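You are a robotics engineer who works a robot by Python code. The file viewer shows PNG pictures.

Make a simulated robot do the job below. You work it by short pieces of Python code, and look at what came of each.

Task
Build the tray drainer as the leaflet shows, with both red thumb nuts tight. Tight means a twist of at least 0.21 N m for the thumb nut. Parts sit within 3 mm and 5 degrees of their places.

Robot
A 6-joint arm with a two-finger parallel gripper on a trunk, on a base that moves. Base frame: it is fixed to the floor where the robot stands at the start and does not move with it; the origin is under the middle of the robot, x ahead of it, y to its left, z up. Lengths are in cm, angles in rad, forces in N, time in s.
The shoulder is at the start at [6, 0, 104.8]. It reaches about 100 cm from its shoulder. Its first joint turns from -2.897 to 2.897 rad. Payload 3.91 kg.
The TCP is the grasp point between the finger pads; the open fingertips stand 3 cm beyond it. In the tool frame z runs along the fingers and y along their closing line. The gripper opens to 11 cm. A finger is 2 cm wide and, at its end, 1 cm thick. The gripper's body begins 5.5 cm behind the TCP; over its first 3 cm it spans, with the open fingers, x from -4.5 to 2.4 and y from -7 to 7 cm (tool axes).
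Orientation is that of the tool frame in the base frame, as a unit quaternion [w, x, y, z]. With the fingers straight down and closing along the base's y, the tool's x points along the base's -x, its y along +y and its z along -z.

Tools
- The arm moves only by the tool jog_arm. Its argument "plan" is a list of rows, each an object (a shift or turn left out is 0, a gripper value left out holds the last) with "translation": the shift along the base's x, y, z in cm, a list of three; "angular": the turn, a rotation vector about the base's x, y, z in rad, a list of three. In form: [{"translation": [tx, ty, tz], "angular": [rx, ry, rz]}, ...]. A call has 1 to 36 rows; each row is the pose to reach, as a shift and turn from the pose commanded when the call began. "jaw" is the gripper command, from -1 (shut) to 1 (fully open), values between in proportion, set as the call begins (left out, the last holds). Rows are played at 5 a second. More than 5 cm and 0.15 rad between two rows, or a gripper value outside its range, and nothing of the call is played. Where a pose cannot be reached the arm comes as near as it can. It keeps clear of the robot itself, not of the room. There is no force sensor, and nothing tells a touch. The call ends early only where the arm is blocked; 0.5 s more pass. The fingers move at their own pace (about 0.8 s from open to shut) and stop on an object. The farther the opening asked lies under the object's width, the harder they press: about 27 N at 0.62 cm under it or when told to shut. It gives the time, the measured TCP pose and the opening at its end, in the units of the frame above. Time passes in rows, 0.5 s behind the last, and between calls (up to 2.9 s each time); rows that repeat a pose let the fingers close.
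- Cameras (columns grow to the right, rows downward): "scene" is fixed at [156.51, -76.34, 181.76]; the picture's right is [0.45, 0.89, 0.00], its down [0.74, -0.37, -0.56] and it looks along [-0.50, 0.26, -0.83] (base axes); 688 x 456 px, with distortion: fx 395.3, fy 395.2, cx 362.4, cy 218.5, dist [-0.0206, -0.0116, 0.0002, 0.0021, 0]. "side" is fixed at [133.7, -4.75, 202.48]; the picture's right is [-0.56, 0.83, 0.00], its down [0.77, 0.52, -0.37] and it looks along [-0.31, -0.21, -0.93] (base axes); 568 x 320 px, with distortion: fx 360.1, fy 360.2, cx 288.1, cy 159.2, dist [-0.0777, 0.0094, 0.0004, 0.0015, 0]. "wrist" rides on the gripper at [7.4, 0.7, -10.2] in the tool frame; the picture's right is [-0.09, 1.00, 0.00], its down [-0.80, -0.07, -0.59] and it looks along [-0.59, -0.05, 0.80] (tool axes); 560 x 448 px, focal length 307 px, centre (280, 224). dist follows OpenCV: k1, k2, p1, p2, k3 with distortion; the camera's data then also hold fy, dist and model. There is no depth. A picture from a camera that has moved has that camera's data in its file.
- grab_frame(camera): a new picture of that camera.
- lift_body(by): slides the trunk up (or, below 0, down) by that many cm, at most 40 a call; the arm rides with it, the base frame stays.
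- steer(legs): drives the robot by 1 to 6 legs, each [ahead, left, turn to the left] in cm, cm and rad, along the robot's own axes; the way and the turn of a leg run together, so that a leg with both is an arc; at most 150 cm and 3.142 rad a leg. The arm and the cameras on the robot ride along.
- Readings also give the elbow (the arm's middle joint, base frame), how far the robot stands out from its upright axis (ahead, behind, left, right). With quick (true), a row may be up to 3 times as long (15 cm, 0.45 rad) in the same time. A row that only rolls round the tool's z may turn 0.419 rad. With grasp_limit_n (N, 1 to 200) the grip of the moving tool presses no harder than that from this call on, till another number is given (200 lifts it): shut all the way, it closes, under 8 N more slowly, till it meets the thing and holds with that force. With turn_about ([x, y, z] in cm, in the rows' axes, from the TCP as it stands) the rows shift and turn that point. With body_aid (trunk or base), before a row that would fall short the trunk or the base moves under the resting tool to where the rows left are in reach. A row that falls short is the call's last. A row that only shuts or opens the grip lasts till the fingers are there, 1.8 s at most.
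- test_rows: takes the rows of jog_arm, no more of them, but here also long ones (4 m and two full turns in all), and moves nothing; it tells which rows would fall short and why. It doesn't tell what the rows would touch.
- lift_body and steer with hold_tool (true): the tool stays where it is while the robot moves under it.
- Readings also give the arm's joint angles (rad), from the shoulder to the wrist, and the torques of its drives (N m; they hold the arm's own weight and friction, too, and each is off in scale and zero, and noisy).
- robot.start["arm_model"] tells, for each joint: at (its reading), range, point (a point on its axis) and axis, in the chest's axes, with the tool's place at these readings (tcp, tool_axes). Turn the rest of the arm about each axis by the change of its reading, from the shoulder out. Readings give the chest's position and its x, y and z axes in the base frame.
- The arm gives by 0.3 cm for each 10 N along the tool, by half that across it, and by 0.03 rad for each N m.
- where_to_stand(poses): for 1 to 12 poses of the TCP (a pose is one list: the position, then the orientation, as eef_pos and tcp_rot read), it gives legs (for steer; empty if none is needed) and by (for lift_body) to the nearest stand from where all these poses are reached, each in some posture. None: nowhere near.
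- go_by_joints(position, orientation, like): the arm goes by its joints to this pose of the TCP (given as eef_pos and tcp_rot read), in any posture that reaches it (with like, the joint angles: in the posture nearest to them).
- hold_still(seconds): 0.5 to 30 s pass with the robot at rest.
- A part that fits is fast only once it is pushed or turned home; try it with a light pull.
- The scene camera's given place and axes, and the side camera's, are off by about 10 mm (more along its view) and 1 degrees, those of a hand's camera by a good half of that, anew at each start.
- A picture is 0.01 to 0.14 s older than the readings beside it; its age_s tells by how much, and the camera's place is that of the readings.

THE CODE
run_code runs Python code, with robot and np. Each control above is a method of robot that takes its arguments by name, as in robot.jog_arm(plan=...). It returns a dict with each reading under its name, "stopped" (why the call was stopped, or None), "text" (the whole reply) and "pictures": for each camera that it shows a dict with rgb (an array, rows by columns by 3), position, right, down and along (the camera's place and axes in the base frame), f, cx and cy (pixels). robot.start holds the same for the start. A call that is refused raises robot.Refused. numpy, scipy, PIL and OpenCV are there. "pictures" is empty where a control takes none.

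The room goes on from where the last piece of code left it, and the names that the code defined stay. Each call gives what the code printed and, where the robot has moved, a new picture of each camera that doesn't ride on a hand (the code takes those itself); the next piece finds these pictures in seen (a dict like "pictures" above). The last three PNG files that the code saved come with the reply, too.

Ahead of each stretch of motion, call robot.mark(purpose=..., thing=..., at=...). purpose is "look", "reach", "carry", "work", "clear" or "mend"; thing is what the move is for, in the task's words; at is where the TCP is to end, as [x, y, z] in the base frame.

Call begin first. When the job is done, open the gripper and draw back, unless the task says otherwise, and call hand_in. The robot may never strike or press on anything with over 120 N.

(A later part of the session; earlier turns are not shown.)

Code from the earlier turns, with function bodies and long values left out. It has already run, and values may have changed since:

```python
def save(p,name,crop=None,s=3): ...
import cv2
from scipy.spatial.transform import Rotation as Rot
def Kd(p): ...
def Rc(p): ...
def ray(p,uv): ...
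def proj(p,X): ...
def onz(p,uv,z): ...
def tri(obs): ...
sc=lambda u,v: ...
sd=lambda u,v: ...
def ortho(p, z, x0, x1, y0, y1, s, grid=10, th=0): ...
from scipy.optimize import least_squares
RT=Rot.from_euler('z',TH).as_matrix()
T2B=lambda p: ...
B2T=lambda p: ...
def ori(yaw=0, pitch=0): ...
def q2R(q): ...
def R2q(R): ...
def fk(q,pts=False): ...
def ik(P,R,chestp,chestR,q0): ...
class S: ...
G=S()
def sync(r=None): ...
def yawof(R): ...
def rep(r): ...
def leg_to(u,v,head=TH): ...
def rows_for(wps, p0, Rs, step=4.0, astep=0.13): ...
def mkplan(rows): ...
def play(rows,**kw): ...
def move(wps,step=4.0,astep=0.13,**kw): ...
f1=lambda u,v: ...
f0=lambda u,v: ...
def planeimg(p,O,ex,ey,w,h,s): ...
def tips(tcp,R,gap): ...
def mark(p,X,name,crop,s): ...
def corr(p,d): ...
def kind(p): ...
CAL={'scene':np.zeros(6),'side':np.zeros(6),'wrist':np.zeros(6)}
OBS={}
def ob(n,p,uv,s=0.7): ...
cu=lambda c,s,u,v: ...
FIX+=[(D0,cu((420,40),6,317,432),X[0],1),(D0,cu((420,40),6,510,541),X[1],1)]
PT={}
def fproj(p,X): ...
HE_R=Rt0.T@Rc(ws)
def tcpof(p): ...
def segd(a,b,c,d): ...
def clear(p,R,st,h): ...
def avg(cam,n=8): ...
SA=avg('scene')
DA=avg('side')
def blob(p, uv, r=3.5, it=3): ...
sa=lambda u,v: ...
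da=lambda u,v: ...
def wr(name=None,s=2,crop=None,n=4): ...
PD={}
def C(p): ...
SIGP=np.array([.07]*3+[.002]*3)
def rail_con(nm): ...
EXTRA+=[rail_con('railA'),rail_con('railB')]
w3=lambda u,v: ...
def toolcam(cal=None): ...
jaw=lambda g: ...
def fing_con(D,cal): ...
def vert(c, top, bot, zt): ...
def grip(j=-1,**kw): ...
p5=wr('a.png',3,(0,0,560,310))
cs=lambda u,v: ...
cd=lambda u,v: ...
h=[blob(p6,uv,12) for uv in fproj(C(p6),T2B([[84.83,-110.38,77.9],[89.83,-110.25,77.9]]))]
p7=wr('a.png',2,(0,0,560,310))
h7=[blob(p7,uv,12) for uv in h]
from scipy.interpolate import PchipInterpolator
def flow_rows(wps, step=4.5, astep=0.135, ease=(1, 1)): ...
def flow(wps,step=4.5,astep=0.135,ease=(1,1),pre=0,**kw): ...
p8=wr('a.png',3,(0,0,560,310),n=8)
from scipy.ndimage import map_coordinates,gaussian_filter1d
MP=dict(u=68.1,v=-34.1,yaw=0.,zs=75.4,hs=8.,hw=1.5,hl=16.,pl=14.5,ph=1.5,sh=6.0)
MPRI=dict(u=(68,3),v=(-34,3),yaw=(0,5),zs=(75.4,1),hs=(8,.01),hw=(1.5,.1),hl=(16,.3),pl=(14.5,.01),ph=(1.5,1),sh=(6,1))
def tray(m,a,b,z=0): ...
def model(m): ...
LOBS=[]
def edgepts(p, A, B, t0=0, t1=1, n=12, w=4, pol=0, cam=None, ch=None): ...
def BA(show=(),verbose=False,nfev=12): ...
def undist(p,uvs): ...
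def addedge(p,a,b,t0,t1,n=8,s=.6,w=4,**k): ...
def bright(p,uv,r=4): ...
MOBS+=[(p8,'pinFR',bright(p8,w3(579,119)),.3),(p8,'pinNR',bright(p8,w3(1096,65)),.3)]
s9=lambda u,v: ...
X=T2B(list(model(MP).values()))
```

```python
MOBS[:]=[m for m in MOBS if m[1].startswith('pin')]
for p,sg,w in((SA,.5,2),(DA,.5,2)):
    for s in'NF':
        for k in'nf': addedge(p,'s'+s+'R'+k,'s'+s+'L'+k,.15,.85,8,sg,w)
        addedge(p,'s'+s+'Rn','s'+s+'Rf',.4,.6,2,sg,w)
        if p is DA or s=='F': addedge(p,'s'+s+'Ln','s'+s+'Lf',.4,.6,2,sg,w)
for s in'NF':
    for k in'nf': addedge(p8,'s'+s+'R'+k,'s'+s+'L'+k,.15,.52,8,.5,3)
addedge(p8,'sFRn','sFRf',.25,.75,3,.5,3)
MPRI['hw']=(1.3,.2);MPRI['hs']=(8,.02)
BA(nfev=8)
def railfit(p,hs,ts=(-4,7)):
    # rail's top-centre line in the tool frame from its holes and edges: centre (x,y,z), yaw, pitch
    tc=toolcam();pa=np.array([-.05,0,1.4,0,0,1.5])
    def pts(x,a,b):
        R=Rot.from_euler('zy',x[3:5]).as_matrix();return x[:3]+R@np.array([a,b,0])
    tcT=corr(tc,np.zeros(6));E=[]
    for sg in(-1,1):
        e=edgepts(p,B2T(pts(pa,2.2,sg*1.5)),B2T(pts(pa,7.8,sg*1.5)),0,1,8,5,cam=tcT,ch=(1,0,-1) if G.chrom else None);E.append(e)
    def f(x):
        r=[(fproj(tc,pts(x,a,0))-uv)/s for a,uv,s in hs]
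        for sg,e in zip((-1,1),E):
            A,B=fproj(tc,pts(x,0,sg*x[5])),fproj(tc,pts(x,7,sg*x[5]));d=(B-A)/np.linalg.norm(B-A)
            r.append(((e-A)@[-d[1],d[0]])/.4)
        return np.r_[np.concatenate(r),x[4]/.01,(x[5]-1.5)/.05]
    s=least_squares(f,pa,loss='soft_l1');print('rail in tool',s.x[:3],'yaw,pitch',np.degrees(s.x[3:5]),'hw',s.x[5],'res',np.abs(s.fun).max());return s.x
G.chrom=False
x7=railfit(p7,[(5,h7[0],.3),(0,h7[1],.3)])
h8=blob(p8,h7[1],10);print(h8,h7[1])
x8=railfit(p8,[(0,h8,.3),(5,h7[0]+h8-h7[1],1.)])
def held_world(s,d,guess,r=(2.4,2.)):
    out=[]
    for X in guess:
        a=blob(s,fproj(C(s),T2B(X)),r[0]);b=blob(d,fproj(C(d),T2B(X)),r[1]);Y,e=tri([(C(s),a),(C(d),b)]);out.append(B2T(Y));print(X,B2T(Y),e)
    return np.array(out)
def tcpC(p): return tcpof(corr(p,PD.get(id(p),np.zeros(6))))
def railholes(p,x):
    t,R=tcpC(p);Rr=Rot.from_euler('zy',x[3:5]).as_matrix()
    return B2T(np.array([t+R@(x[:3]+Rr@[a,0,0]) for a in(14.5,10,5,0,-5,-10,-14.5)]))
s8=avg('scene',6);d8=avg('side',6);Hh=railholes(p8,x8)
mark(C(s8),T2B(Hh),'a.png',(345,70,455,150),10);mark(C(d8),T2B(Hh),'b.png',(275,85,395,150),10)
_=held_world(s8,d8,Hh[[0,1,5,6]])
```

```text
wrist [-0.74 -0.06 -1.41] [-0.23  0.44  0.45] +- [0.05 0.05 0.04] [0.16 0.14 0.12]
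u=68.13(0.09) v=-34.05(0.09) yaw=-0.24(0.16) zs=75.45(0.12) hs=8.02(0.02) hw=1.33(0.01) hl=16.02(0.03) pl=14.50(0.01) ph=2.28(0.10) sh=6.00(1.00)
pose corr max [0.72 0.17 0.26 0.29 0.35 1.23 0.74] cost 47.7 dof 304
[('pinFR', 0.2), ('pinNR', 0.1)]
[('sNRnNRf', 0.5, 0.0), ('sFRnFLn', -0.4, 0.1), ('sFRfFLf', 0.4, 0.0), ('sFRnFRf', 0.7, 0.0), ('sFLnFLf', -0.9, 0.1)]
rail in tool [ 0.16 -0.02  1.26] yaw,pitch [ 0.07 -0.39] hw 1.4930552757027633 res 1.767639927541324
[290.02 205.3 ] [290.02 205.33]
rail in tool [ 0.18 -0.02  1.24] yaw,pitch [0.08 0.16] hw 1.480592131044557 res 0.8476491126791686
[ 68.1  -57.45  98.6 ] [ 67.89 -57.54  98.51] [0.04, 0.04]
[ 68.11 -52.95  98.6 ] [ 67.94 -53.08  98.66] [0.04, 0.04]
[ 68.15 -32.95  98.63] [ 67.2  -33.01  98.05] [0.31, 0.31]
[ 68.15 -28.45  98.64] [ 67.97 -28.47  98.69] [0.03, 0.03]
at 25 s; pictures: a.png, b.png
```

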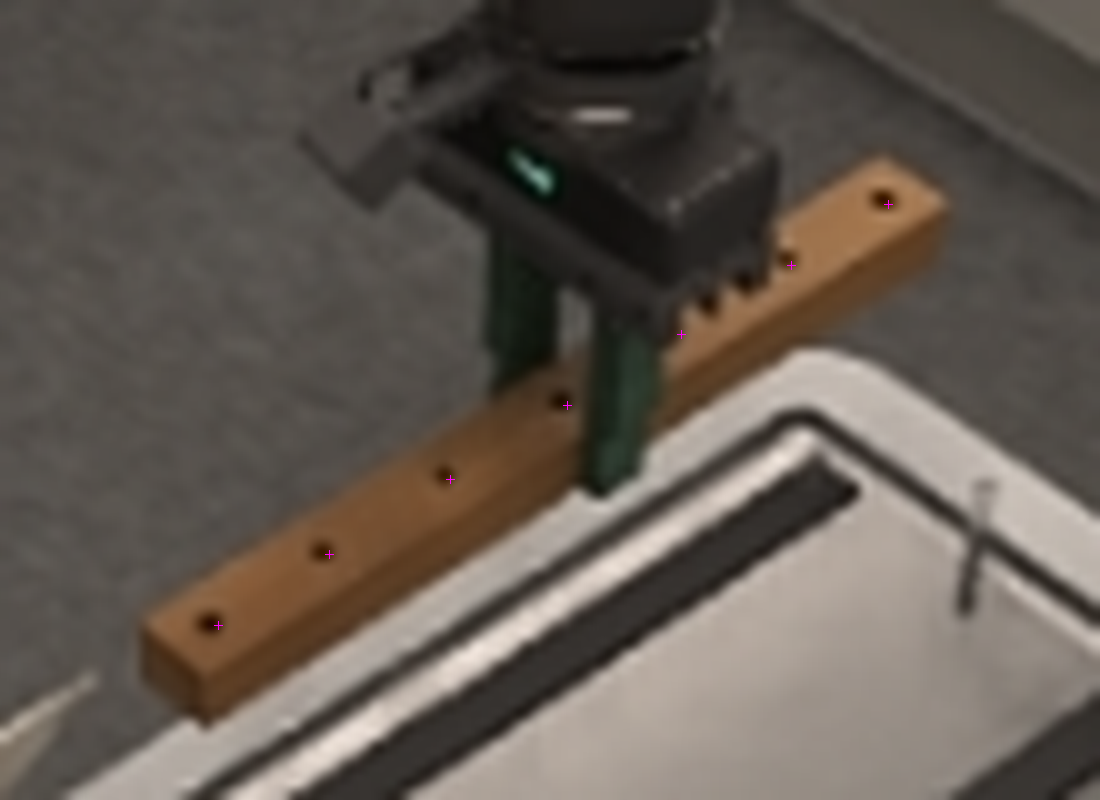

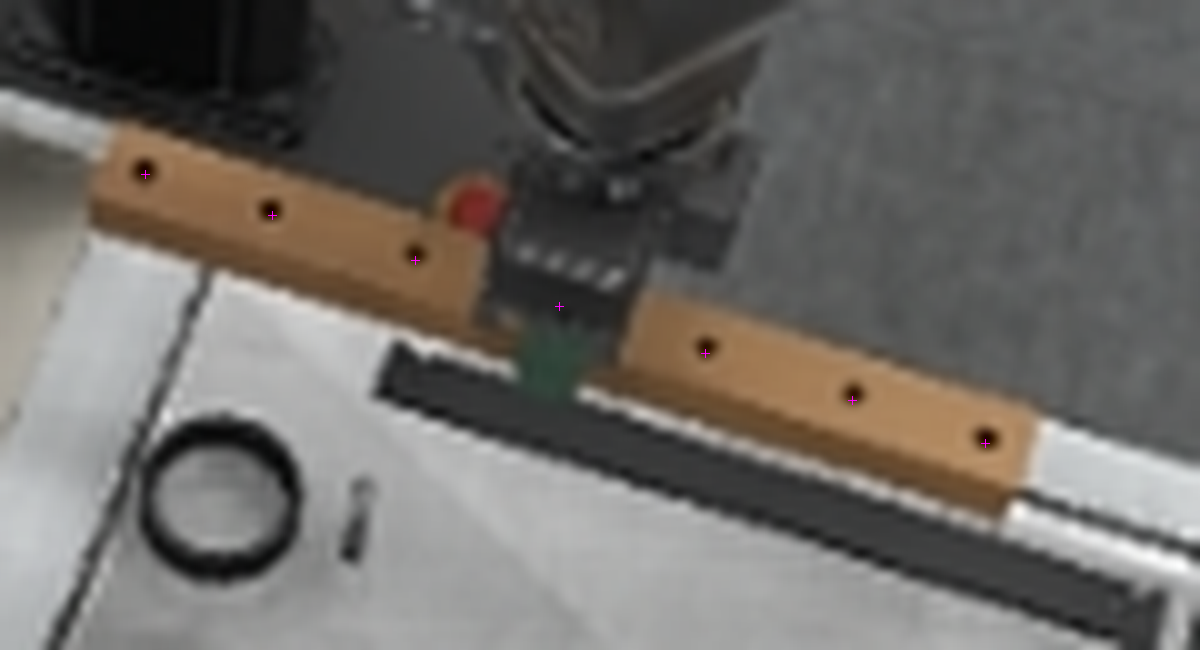

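```python
open('ba.py','w').write('''
def BA(show=(),verbose=False,nfev=8):
    names=[n for n in OBS if len(OBS[n])>1];ks=list(CAL);mk=list(MP)
    wp={}
    for p in [o[0] for n in names for o in OBS[n]]+[o[0] for o in MOBS+LOBS]+[o[1] for o in TOBS]:
        if kind(p)=='wrist': wp[id(p)]=p
    wid=list(wp);nw=len(wid);om=18+6*nw;o=om+len(mk)
    X0=[T2B(PT[n]) if n in PT else tri([(C(p),uv) for p,uv,s in OBS[n]])[0] for n in names]
    x0=np.r_[np.concatenate([CAL[k] for k in ks]),np.concatenate([PD.get(i,np.zeros(6)) for i in wid]),[MP[k] for k in mk],np.concatenate(X0)]
    pri=np.r_[[1,1,2]+[.017]*3,[1,1,2]+[.017]*3,[.6,.6,.8]+[.011]*3,np.tile(SIGP,nw),[MPRI[k][1] for k in mk]]
    mu=np.r_[np.zeros(om),[MPRI[k][0] for k in mk]]
    grp={}
    for i,n in enumerate(names):
        for p,uv,s in OBS[n]: grp.setdefault(id(p),[p,[],[],[],[]]);g=grp[id(p)];g[1].append(i);g[2].append(uv);g[3].append(s);g[4].append(n)
    for g in grp.values(): g[2]=np.array(g[2]);g[3]=np.array(g[3])[:,None]
    memo={}
    def f(x,split=False):
        cal={k:x[6*i:6*i+6] for i,k in enumerate(ks)};X=x[o:].reshape(-1,3)
        def cp(p):
            k=kind(p);d=None
            if id(p) in wp: j=18+6*wid.index(id(p));d=x[j:j+6]
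            key=(id(p),cal[k].tobytes(),None if d is None else d.tobytes())
            if key not in memo: memo[key]=corr(p if d is None else corr(p,d),cal[k])
            return memo[key]
        res=[(x[:o]-mu)/pri];per={}
        for g in grp.values():
            e=fproj(cp(g[0]),X[g[1]])-g[2];res.append((e/g[3]).ravel())
            if split:
                for n,ei in zip(g[4],e): per.setdefault(n,[]).append(round(float(np.linalg.norm(ei)),1))
        for p,uv,Xf,s in FIX:
            e=fproj(cp(p),Xf)-uv;res.append(e/s)
        for p,w,Xc,uv,s in TOBS:
            c=cp(w);e=fproj(cp(p),c['position']+Xc@np.array([c['right'],c['down'],c['along']]))-uv;res.append((e/s).ravel())
            if split: per.setdefault('T',[]).append(np.round(np.linalg.norm(e,axis=1),1).tolist())
        M=model(dict(zip(mk,x[om:o])))
        for p,n,uv,s in MOBS:
            e=fproj(cp(p),T2B(M[n]))-uv;res.append(e/s)
            if split: per.setdefault('M',[]).append((n,round(float(np.linalg.norm(e)),1)))
        for p,a,b,uvs,s in LOBS:
            c=cp(p);Rm=np.array([c['right'],c['down'],c['along']])
            l=np.cross(Rm@(T2B(M[a])-c['position']),Rm@(T2B(M[b])-c['position']));l/=np.hypot(l[0],l[1])
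            e=(uvs@l[:2]+l[2])*c['f'];res.append(e/s)
            if split: per.setdefault('L',[]).append((a+b[1:],round(float(e.mean()),1),round(float(e.std()),1)))
        D=dict(zip(names,B2T(X)))
        for fn in EXTRA: res.append(np.atleast_1d(fn(D,cal)).ravel())
        return per if split else np.concatenate(res)
    s=least_squares(f,x0,loss='soft_l1',f_scale=2,x_scale='jac',max_nfev=nfev)
    cov=np.linalg.inv(s.jac.T@s.jac);sg=np.sqrt(np.diag(cov))
    for i,k in enumerate(ks): CAL[k]=s.x[6*i:6*i+6]
    print('wrist',CAL['wrist'][:3],np.degrees(CAL['wrist'][3:]),'+-',sg[12:15],np.degrees(sg[15:18]))
    for j,i in enumerate(wid): PD[i]=s.x[18+6*j:24+6*j]
    for j,k in enumerate(mk): MP[k]=float(s.x[om+j])
    print(' '.join('%s=%.2f(%.2f)'%(k,MP[k],sg[om+j]) for j,k in enumerate(mk)))
    print('pose corr max',np.abs(s.x[18:om].reshape(-1,6)/SIGP).max(1),'cost',round(s.cost,1),'dof',len(s.fun)-len(x0))
    per=f(s.x,True)
    for i,n in enumerate(names):
        PT[n]=B2T(s.x[o+3*i:o+3+3*i])
        if verbose or any(n.startswith(a) for a in show) or max(per[n])>2: print(n,PT[n],sg[o+3*i:o+3+3*i],per[n])
    print('M',per.get('M',[])[-8:]);print('T',per.get('T'));print('L',[l for l in per.get('L',[]) if abs(l[1])>.5 or l[2]>.3])
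''')
exec(open('ba.py').read())
TOBS=[]
def addheld(w,x,s,d,si,di):
    tc=toolcam();Rr=Rot.from_euler('zy',x[3:5]).as_matrix()
    Xc=(np.array([x[:3]+Rr@[a,0,0] for a in(14.5,10,5,0,-5,-10,-14.5)])-tc['position'])@Rc(tc)
    Hh=T2B(railholes(w,x));out=[]
    for p,ii,r in((s,si,2.4),(d,di,2.1)):
        uv=np.array([blob(p,fproj(C(p),Hh[i]),r,5) for i in ii]);TOBS.append((p,w,Xc[ii],uv,.35));out.append(uv)
    return out
x8[4]=0
addheld(p8,x8,s8,d8,[0,1,2,6],[0,1,2,4,5,6])
flow([(64.3,-41.3,88,89.8)])
p9=wr('a.png',3,(0,0,560,310),n=8)
```

```text
t 26.4 TCP(T) [ 64.58 -41.12  87.84] cmd [ 64.3 -41.3  88. ] yaw 89.9 zaxis [-0.001, 0.002, -1.0] gap 2.97 stop None
   q [-0.981, 0.724, 0.0, 1.773, 0.003, 0.642, -0.585] tq [0.1, -18.94, -0.84, -4.06, -0.72, 0.06, 0.1]
pic 9 tcp from pic [ 64.66 -40.87  87.85] yaw 89.99 [-0.0019, 0.0041, -1.0]
at 26 s; pictures: scene, side, a.png
```

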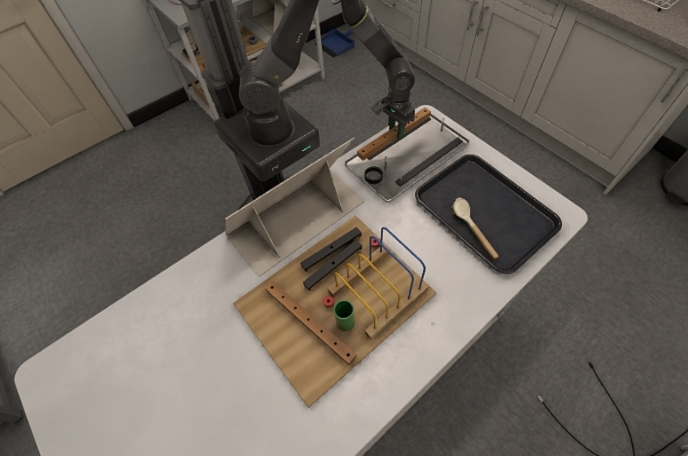

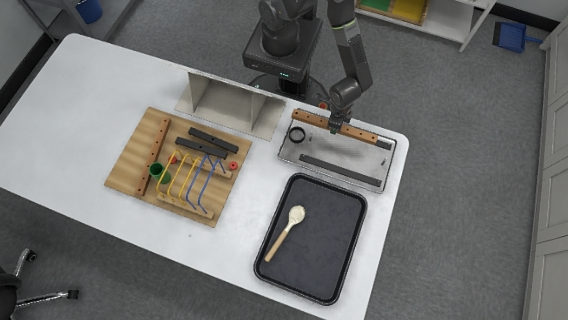

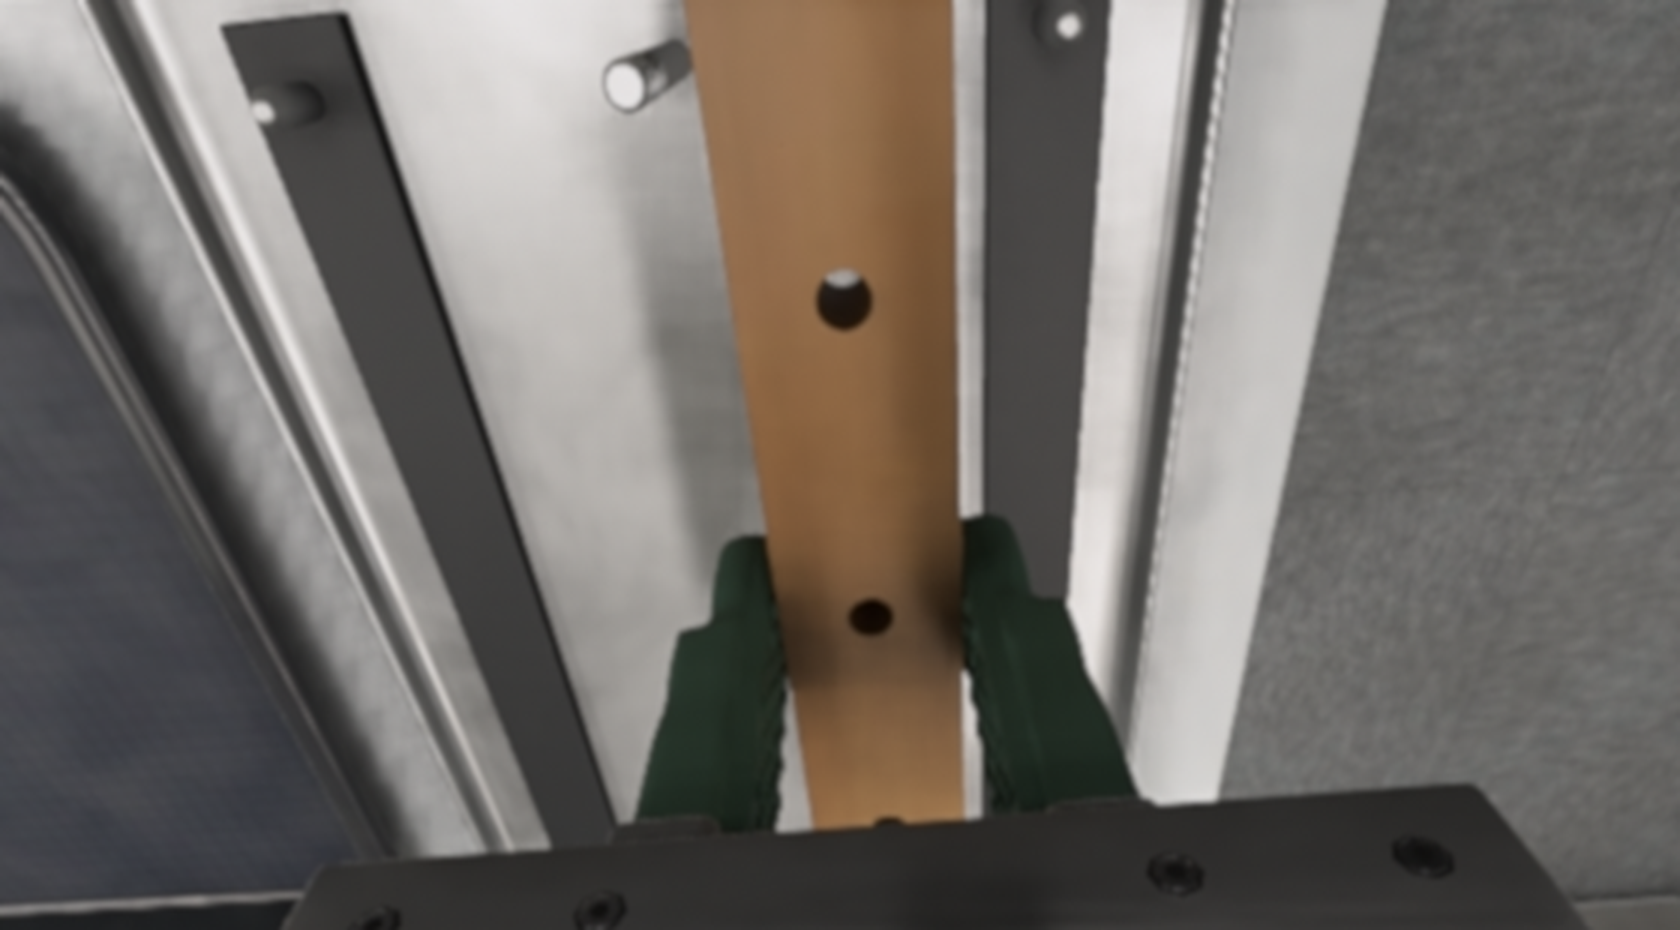

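```python
ts=np.array([p['Rt'].T@(p['position']-p['tcp']) for p in G.pics]);rs=np.array([Rot.from_matrix(HE_R.T@p['Rt'].T@Rc(p)).as_rotvec() for p in G.pics])
print(np.c_[ts,rs*1000]);
old=toolcam()
HE_t=np.median(ts,0);HE_R=HE_R@Rot.from_rotvec(np.median(rs,0)).as_matrix();print(HE_t,np.round(HE_R.T,3).tolist())
MOBS+=[(p9,'pinFR',w3(262,111),.6),(p9,'pinNR',bright(p9,w3(1069,25),5),.3),(p9,'studR',bright(p9,w3(625,85),8),.4)]
addedge(p9,'sNRn','sNLn',.15,.45,8,.5,3);addedge(p9,'sNRf','sNLf',.1,.35,6,.7,3);addedge(p9,'sFRf','sFLf',.15,.7,8,.5,3);addedge(p9,'sFRn','sFRf',.25,.75,3,.5,3)
s9p=avg('scene',6);d9p=avg('side',6)
TOBS.clear();BA(nfev=5)
x8=railfit(p7,[(5,h7[0],.3),(0,h7[1],.3)]);x8[4]=0
addheld(p8,x8,s8,d8,[0,1,2,6],[0,1,2,4,5,6]);addheld(p9,x8,s9p,d9p,[0,1,2,6],[0,1,2,4,5,6])
BA()
print(railholes(p9,x8)[[0,3,6]],B2T(tcpC(p9)[0]),B2T(p9['cp']));print(model(MP)['pinNR'],model(MP)['pinNL'])
```

```text
[[  7.41   0.76 -10.28  -2.02   2.16  -1.95]
 [  7.32   0.5  -10.46  -1.12   1.5    2.46]
 [  7.21   0.53 -10.27   0.62   3.1   -1.06]
 [  7.46   0.7  -10.43  -1.6    2.94  -0.89]
 [  7.34   0.62 -10.27  -0.37   1.81  -2.04]
 [  7.32   0.72 -10.08  -1.43   0.42   0.56]
 [  7.35   0.65 -10.23  -1.59  -0.57  -1.03]
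 [  7.35   0.66 -10.23  -1.62  -0.87   0.11]
 [  7.38   0.6  -10.31   0.23   1.89   0.58]
 [  7.3    0.68 -10.29  -2.42   1.34  -0.31]]
[  7.34   0.65 -10.28] [[-0.089, 0.996, -0.0], [-0.8, -0.071, -0.595], [-0.593, -0.052, 0.803]]
wrist [-0.74 -0.06 -1.41] [-0.23  0.44  0.45] +- [0.05 0.06 0.08] [0.14 0.14 0.12]
u=68.12(0.07) v=-34.04(0.08) yaw=-0.27(0.14) zs=75.44(0.11) hs=8.02(0.02) hw=1.33(0.01) hl=16.02(0.03) pl=14.50(0.01) ph=2.27(0.07) sh=5.18(0.39)
pose corr max [0.73 0.17 0.26 0.29 0.35 1.22 0.7  1.59] cost 108.0 dof 332
M [('pinFR', 0.4), ('pinNR', 0.3), ('pinFR', 1.2), ('pinNR', 0.4), ('studR', 2.4)]
T None
L [('sNRnNRf', 0.6, 0.0), ('sFRnFRf', 0.7, 0.0), ('sFLnFLf', -0.9, 0.1)]
rail in tool [-0.04 -0.12  1.26] yaw,pitch [ 0.03 -0.43] hw 1.492110322739893 res 1.4204947608216183
wrist [-0.73 -0.06 -1.42] [-0.23  0.44  0.45] +- [0.04 0.05 0.07] [0.12 0.11 0.11]
u=68.12(0.07) v=-34.04(0.07) yaw=-0.28(0.12) zs=75.43(0.11) hs=8.02(0.02) hw=1.33(0.01) hl=16.03(0.03) pl=14.50(0.01) ph=2.24(0.06) sh=5.92(0.17)
pose corr max [0.77 0.16 0.28 0.28 0.34 1.12 0.73 1.49] cost 100.5 dof 372
M [('pinFR', 0.3), ('pinNR', 0.3), ('pinFR', 0.6), ('pinNR', 0.2), ('studR', 0.3)]
T [[0.6, 0.6, 0.8, 0.4], [0.2, 0.4, 0.5, 0.4, 0.5, 0.3], [0.4, 0.2, 0.3, 0.3], [0.1, 0.2, 0.2, 0.1, 0.1, 0.1]]
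L [('sFRnFRf', 0.6, 0.0), ('sFLnFLf', -0.9, 0.1)]
[[ 64.68 -55.71  86.6 ]
 [ 64.7  -41.21  86.6 ]
 [ 64.73 -26.71  86.59]] [ 64.58 -41.24  87.86] [ 64.3 -41.3  88. ]
[ 60.02 -48.51  77.66] [ 60.17 -19.5   77.66]
at 26 s; pictures: none, as the robot has not moved
```

```python
def GN(f,x0,n=5,fs=2.):
    x=x0.copy()
    for it in range(n):
        r=f(x);J=np.empty((len(r),len(x)))
        for i in range(len(x)):
            y=x.copy();y[i]+=1e-5;J[:,i]=(f(y)-r)/1e-5
        dx=np.zeros(len(x))
        for k in range(8):
            w=(1+((r+J@dx)/fs)**2)**-.25;Jw=J*w[:,None];dx=-np.linalg.solve(Jw.T@Jw,Jw.T@(r*w))
        x=x+dx
        if np.abs(dx).max()<2e-3: break
    s=S();s.x=x;s.fun=f(x);s.jac=Jw;s.cost=.5*(s.fun**2).sum();return s
src=open('ba.py').read().replace("s=least_squares(f,x0,loss='soft_l1',f_scale=2,x_scale='jac',max_nfev=nfev)","s=GN(f,x0,3)");open('ba.py','w').write(src);exec(src)
TOBS.clear();BA()
x8=railfit(p7,[(5,h7[0],.3),(0,h7[1],.3)]);x8[4]=0
addheld(p8,x8,s8,d8,[0,1,2,6],[0,1,2,4,5,6]);addheld(p9,x8,s9p,d9p,[0,1,2,6],[0,1,2,4,5,6])
BA(show=('railB4','nut','bar'))
x8=railfit(p7,[(5,h7[0],.3),(0,h7[1],.3)]);x8[4]=0
print(toolcam()['position'],fing_con(None,CAL))
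print(railholes(p9,x8)[[0,3,6]],B2T(tcpC(p9)[0]),B2T(p9['cp']));print(model(MP)['pinNR'],model(MP)['pinNL'])
```

```text
wrist [-0.64 -0.25 -1.54] [-0.33  0.39  0.5 ] +- [0.04 0.05 0.04] [0.13 0.12 0.11]
u=68.01(0.07) v=-34.09(0.06) yaw=-0.34(0.13) zs=75.46(0.09) hs=8.02(0.02) hw=1.33(0.01) hl=16.02(0.03) pl=14.50(0.01) ph=2.19(0.06) sh=5.87(0.16)
pose corr max [0.46 0.14 0.23 0.3  0.31 1.28 0.36 0.62] cost 47.8 dof 332
M [('pinFR', 0.3), ('pinNR', 0.2), ('pinFR', 0.4), ('pinNR', 0.0), ('studR', 0.1)]
T None
L [('sFRnFRf', 0.6, 0.0), ('sFLnFLf', -0.9, 0.1)]
rail in tool [ 0.16 -0.02  1.26] yaw,pitch [ 0.06 -0.45] hw 1.4909103583982926 res 1.8024321239334862
wrist [-0.61 -0.25 -1.54] [-0.31  0.28  0.49] +- [0.04 0.04 0.04] [0.11 0.11 0.1 ]
u=68.04(0.07) v=-34.11(0.06) yaw=-0.42(0.11) zs=75.42(0.09) hs=8.03(0.01) hw=1.33(0.01) hl=16.02(0.03) pl=14.50(0.01) ph=2.20(0.06) sh=5.85(0.16)
pose corr max [0.78 0.21 0.21 0.4  0.28 1.31 0.82 0.73] cost 51.9 dof 372
nut1 [ 88.36 -72.2   77.18] [0.07 0.09 0.15] [0.1, 0.1, 0.1]
nut2 [ 94.1  -94.95  77.14] [0.06 0.08 0.12] [0.1, 0.1, 0.4, 0.1]
bar1 [ 81.43 -83.6   77.85] [0.06 0.08 0.17] [0.0, 0.0, 0.0]
bar2 [ 85.98 -86.6   77.85] [0.06 0.07 0.16] [0.0, 0.1, 0.1]
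railB4 [  94.93 -102.57   77.96] [0.06 0.05 0.09] [0.1, 0.0, 0.1, 0.1, 0.1]
M [('pinFR', 0.2), ('pinNR', 0.2), ('pinFR', 0.5), ('pinNR', 0.1), ('studR', 0.0)]
T [[0.1, 0.1, 0.5, 0.1], [0.1, 0.2, 0.2, 0.1, 0.2, 0.1], [0.2, 0.1, 0.3, 0.1], [0.1, 0.1, 0.1, 0.1, 0.1, 0.0]]
L [('sFRnFRf', 0.6, 0.0), ('sFLnFLf', -0.7, 0.1)]
rail in tool [ 0.17 -0.02  1.26] yaw,pitch [ 0.11 -0.44] hw 1.4912219440217658 res 1.7959785220794005
[  8.51   0.15 -11.37] [-0.19 -0.2  -0.49  0.14 -0.81 -0.99  0.23  1.17 -0.62 -0.52 -0.42  1.07  0.59 -0.78  1.65  0.94]
[[ 64.54 -55.8   86.6 ]
 [ 64.59 -41.3   86.62]
 [ 64.64 -26.8   86.64]] [ 64.58 -41.14  87.88] [ 64.3 -41.3  88. ]
[ 59.9  -48.55  77.63] [ 60.11 -19.54  77.63]
at 26 s; pictures: none, as the robot has not moved
```

```python
def poseby(w,x,s,d,si,di,extra=None):
    # pose correction of wrist picture w from the held rail's holes in the fixed cameras (prior: its own reading)
    tc=toolcam();Rr=Rot.from_euler('zy',x[3:5]).as_matrix()
    Xc=(np.array([x[:3]+Rr@[a,0,0] for a in(14.5,10,5,0,-5,-10,-14.5)])-tc['position'])@Rc(tc)
    Hh=T2B(railholes(w,x));ob_=[(C(p),ii,np.array([blob(p,fproj(C(p),Hh[i]),r,5) for i in ii])) for p,ii,r in((s,si,2.3),(d,di,2.0))]
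    def f(dl):
        c=corr(corr(w,dl),CAL['wrist']);X=c['position']+Xc@Rc(c).T
        return np.r_[dl/SIGP,np.concatenate([((fproj(cc,X[ii])-uv)/.25).ravel() for cc,ii,uv in ob_])]
    r=least_squares(f,np.zeros(6),loss='soft_l1');PD[id(w)]=r.x;print('res px',np.round(r.fun[6:]*.25,1))
    return railholes(w,x)
flow([(61,-35.5,84,89.65),(59.9,-33.92,82.0,89.6)],step=3.5)
p10=wr(n=4);s10=avg('scene',6);d10=avg('side',6)
print(railholes(p10,x8)[[0,3,6]])
Hh=poseby(p10,x8,s10,d10,[0,1,2,6],[0,1,2,4,5,6]);print(Hh[[0,3,6]]);print(model(MP)['pinNR'],model(MP)['pinNL'])
mark(C(s10),T2B(Hh),'a.png',(345,90,455,180),10);mark(C(d10),T2B(Hh),'b.png',(285,95,405,170),10);save(p10,'c.png',(0,0,560,310),2)
```

```text
t 27.8 TCP(T) [ 60.09 -33.83  81.94] cmd [ 59.9  -33.92  82.  ] yaw 89.9 zaxis [0.0, 0.003, -1.0] gap 2.97 stop None
   q [-1.15, 0.894, 0.0, 1.682, 0.003, 0.562, -0.415] tq [-0.27, -20.89, -0.97, -3.53, -0.61, -0.06, 0.11]
pic 10 tcp from pic [ 60.08 -33.85  82.04] yaw 89.84 [0.0008, 0.0016, -1.0]
[[ 60.03 -48.51  80.76]
 [ 60.1  -34.01  80.78]
 [ 60.16 -19.51  80.81]]
res px [ 0.1 -0.3  0.1 -0.3  0.1  0.   0.2 -0.  -0.  -0.1 -0.  -0.2 -0.   0.1 -0.1  0.2 -0.1 -0.1 -0.2  0.1]
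[[ 60.   -48.53  80.7 ]
 [ 60.05 -34.03  80.73]
 [ 60.1  -19.53  80.75]]
[ 59.9  -48.55  77.63] [ 60.11 -19.54  77.63]
at 28 s; pictures: scene, side, a.png, b.png, c.png
```

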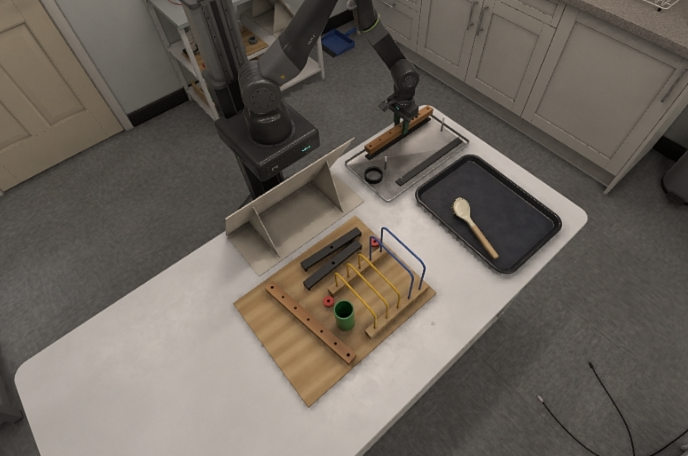

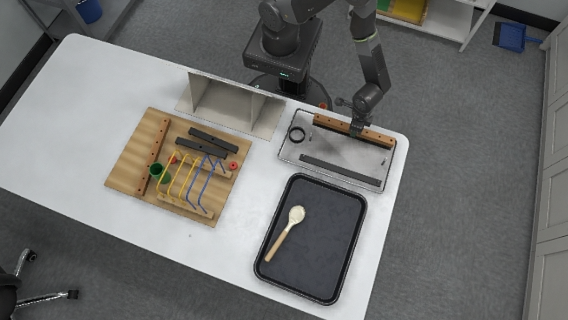

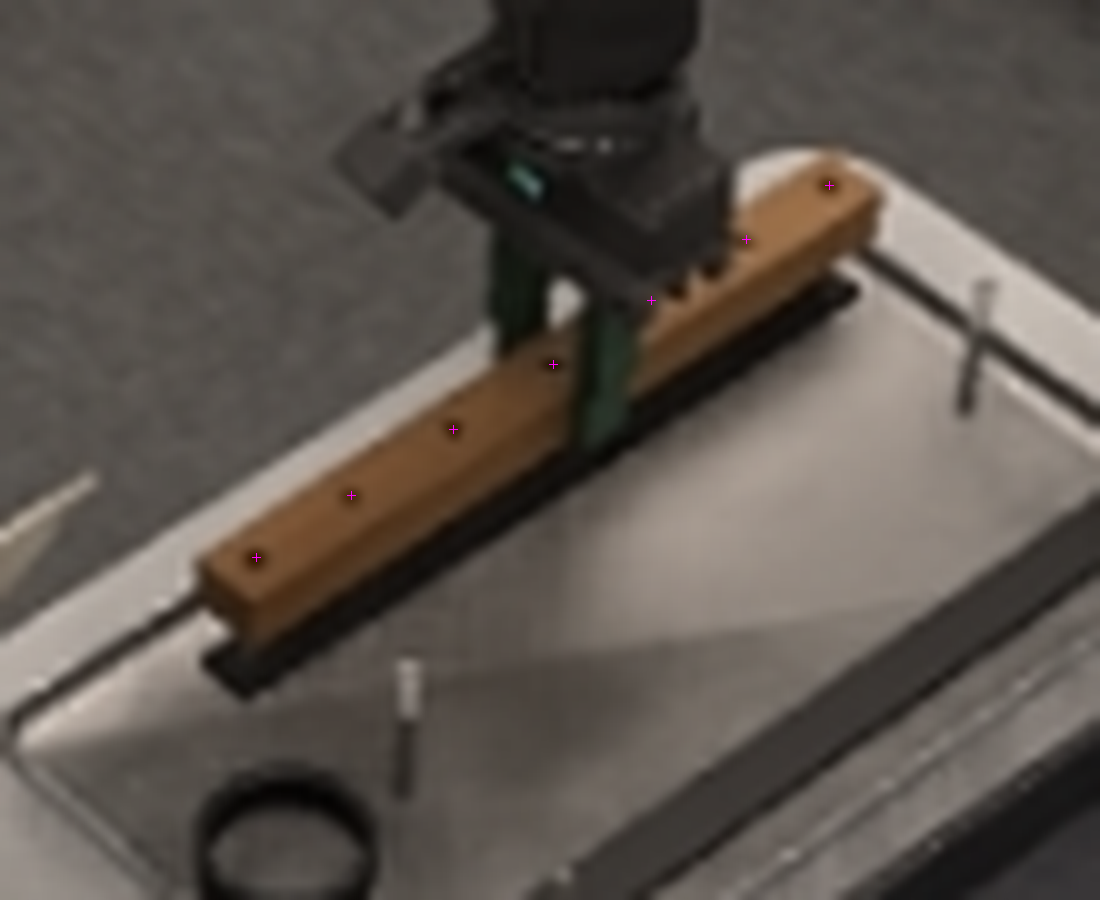

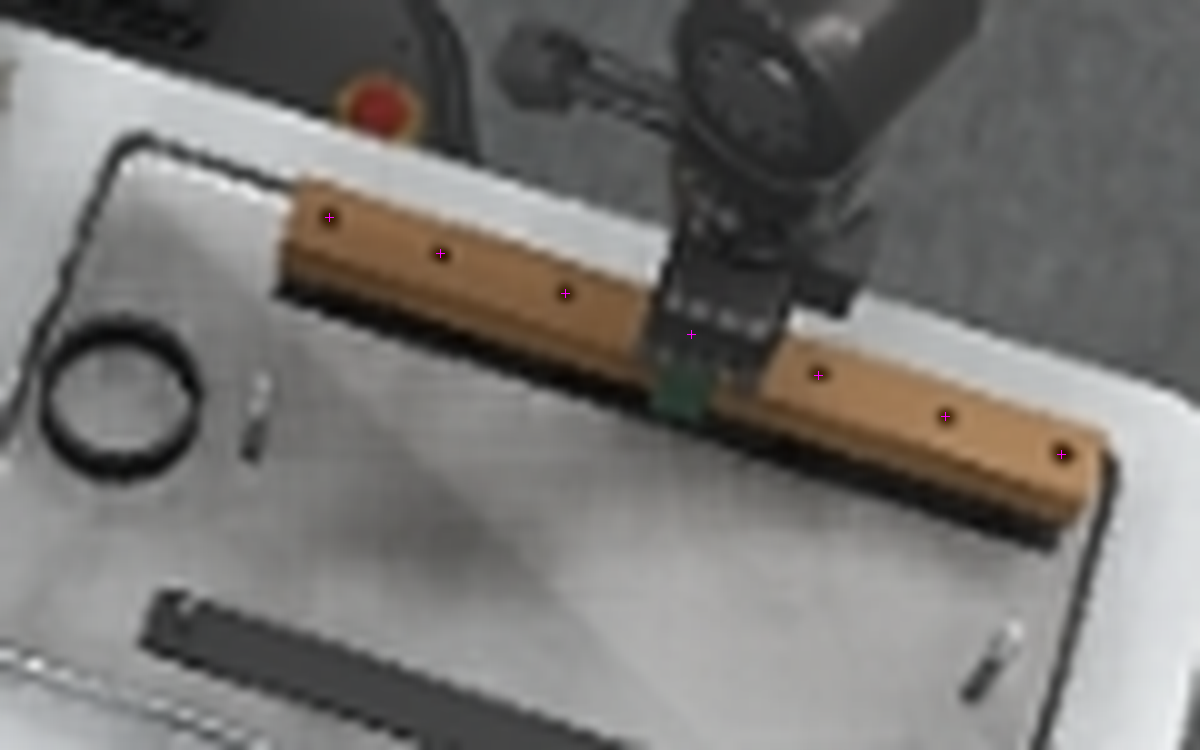

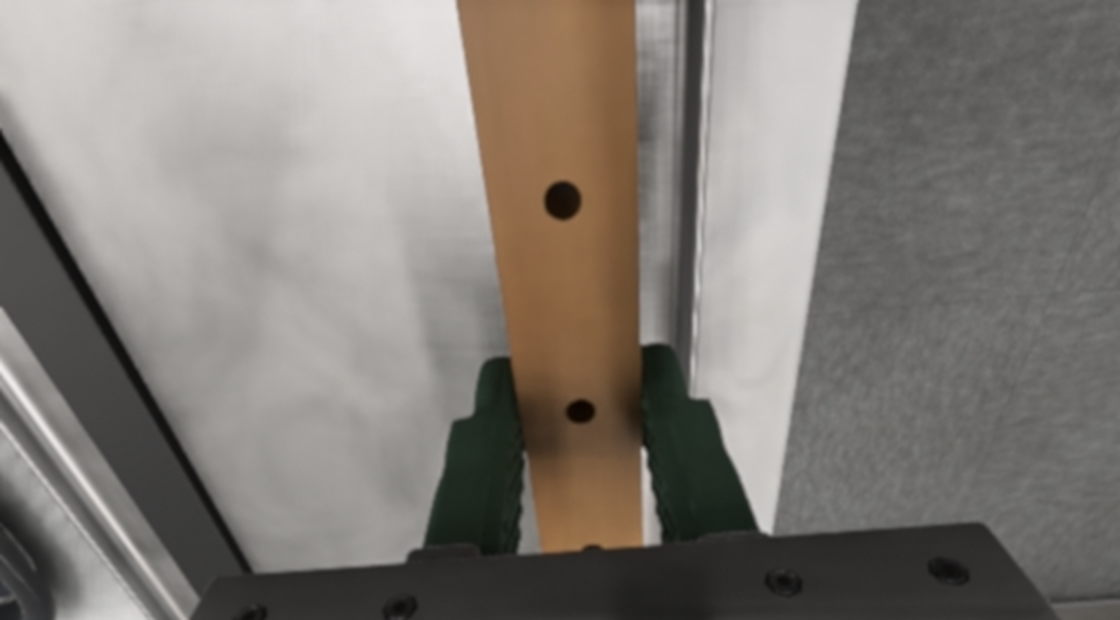

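```python
flow([(59.85,-33.93,80.3,89.4)],step=.7,ease=(0,0))
w=wr(n=2);dh=blob(w,h7[1],10)-h7[1];dh5=blob(w,h7[0],12)-h7[0];print(dh,dh5)
if np.abs(dh).max()<2 and G.r['stopped'] is None:
    robot.mark(purpose='work',thing='first rail',at=[float(x) for x in T2B((59.85,-33.93,78.8))])
    flow([(59.85,-33.93,78.8,89.4)],step=.6,ease=(0,0))
p11=wr(n=4);print(blob(p11,h7[1],10)-h7[1],blob(p11,h7[0],12)-h7[0])
s11=avg('scene',6);d11=avg('side',6)
Hh=railholes(p11,x8);print(Hh[[0,3,6]]);_=held_world(s11,d11,Hh[[0,1,6]])
mark(C(s11),T2B(Hh),'a.png',(345,90,455,180),10);mark(C(d11),T2B(Hh),'b.png',(285,95,405,170),10);save(p11,'c.png',(0,0,560,310),2)
```

```text
t 28.7 TCP(T) [ 60.04 -33.82  80.26] cmd [ 59.85 -33.93  80.3 ] yaw 89.7 zaxis [0.002, 0.001, -1.0] gap 2.97 stop None
   q [-1.152, 0.93, 0.0, 1.684, 0.0, 0.522, -0.407] tq [0.02, -20.41, -0.74, -1.64, 0.04, 0.41, 0.28]
pic 11 tcp from pic [ 59.86 -33.89  80.31] yaw 89.70 [0.002, 0.0002, -1.0]
[-0.34  0.1 ] [-0.36  0.17]
t 29.5 TCP(T) [ 60.01 -33.89  79.56] cmd [ 59.85 -33.93  78.8 ] yaw 89.5 zaxis [0.001, -0.002, -1.0] gap 2.97 stop None
   q [-1.15, 0.953, 0.0, 1.674, 0.003, 0.513, -0.408] tq [-0.45, -12.31, -0.85, -0.48, 0.24, -0.52, 0.15]
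pic 12 tcp from pic [ 59.96 -34.04  79.53] yaw 89.50 [-0.0007, -0.0011, -1.0]
[-0.28  0.1 ] [-0.56  0.36]
[[ 59.82 -48.7   78.29]
 [ 59.98 -34.2   78.27]
 [ 60.13 -19.7   78.26]]
[ 59.82 -48.7   78.29] [ 59.94 -48.67  78.33] [0.04, 0.04]
[ 59.87 -44.2   78.28] [ 59.87 -44.15  78.11] [0.01, 0.01]
[ 60.13 -19.7   78.26] [ 60.07 -19.6   78.13] [0.06, 0.06]
at 30 s; pictures: scene, side, a.png, b.png, c.png
```

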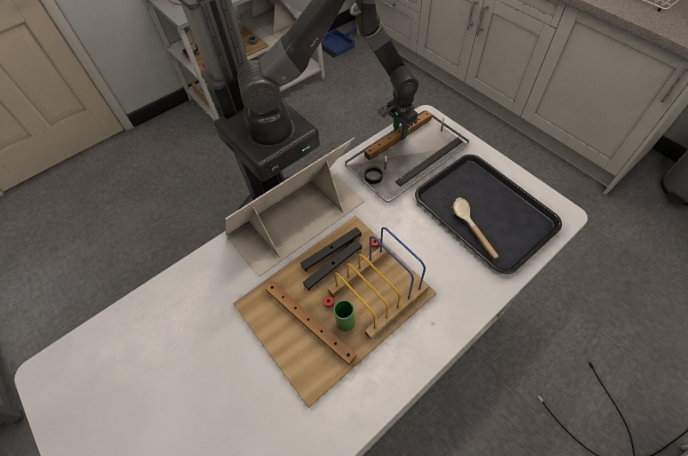

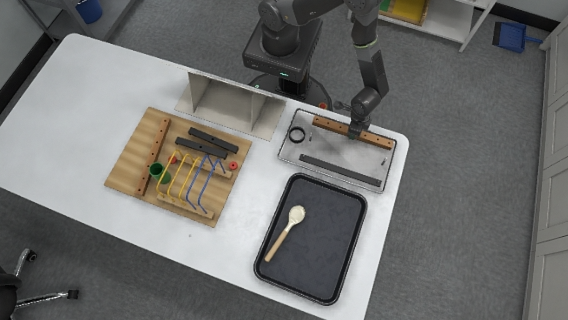

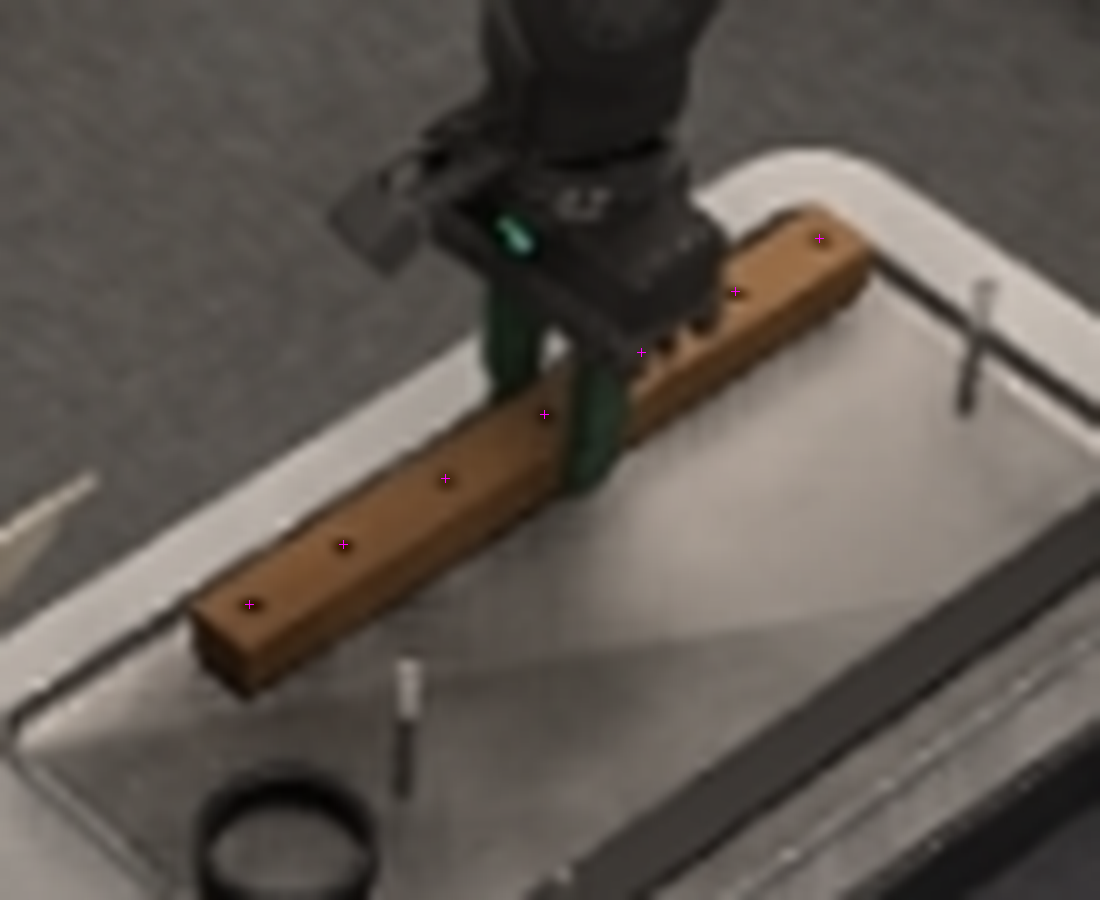

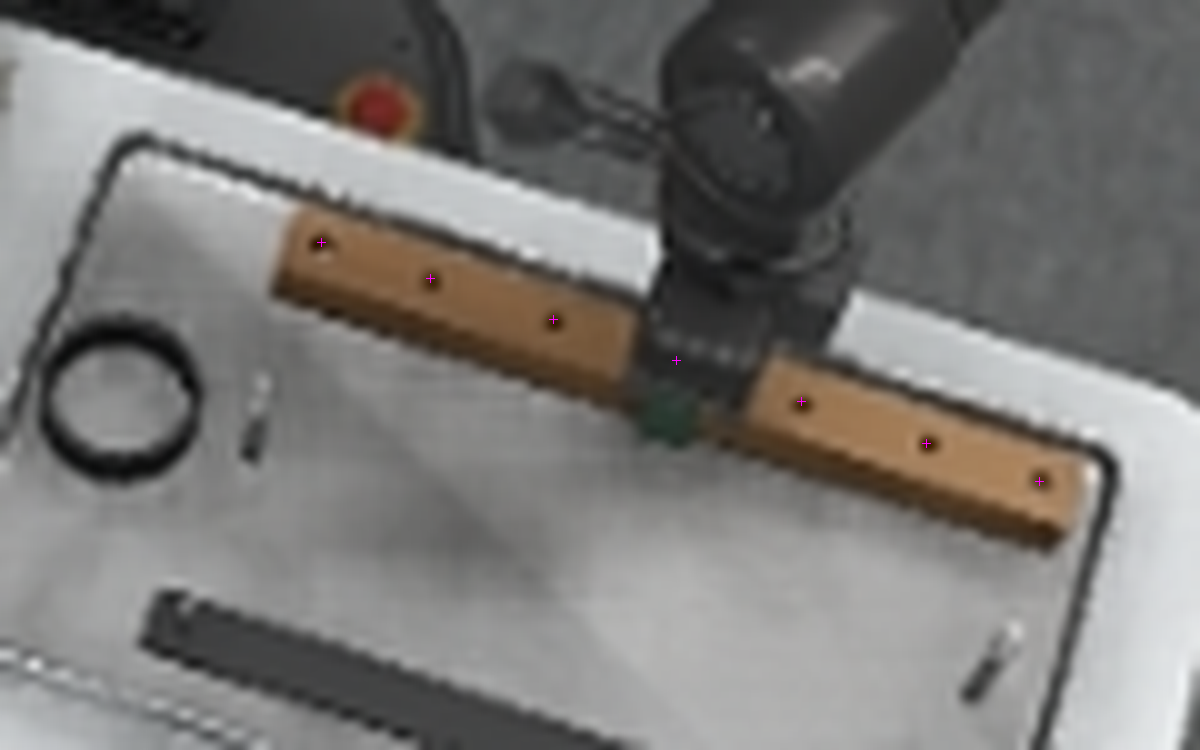

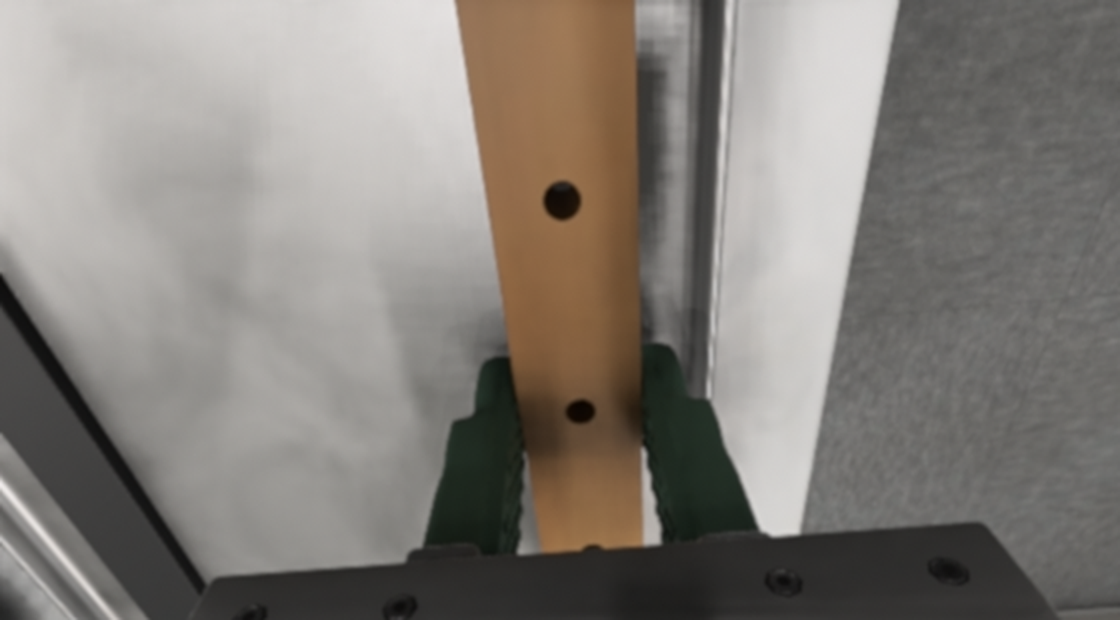

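```python
c5=C(p5);zt=PT['railB4'][2]
A,B=B2T(onz(c5,w3(1239,10),zt)),B2T(onz(c5,w3(1224,790),zt));n=np.cross(B-A,[0,0,1]);n/=np.linalg.norm(n)
for a in[(1177,10),(1182,400),(1189,790)]:
    o,v=ray(c5,w3(*a));o=B2T(o);v=B2T(v);X=o+v*((A-o)@n)/(v@n);print('rail B lower edge',X,zt-X[2])
Hh8=railholes(p8,x8);X=Hh8[0]+[1.5,-1.5,0]
print(fproj(C(s8),T2B([X,X-[0,0,2],X-[0,0,2.8]])),cu((345,70),10,205,672),cu((345,70),10,207,724))
def box(Hh,h):
    a,b=Hh[0],Hh[6];d=(b-a)/29;e=np.cross(d,[0,0,1]);return T2B([q+s*1.5*e-[0,0,k] for q in(a-1.5*d,b+1.5*d) for s in(-1,1) for k in(0,h)])
mark(C(s8),box(Hh8,2.8),'a.png',(345,70,455,150),12);mark(C(s11),box(Hh,2.8),'b.png',(355,105,445,165),14);mark(C(d11),box(Hh,2.8),'c.png',(305,108,400,158),14)
```

```text
rail B lower edge [  86.42 -105.3    75.63] 2.3301406703144067
rail B lower edge [  91.84 -104.52   75.62] 2.340236898195826
rail B lower edge [ 100.89 -103.23   75.76] 2.2080647080041444
[[365.12 136.9 ]
 [365.16 141.76]
 [365.18 143.66]] (365.05, 136.75) (365.25, 141.95)
at 30 s; pictures: a.png, b.png, c.png
```

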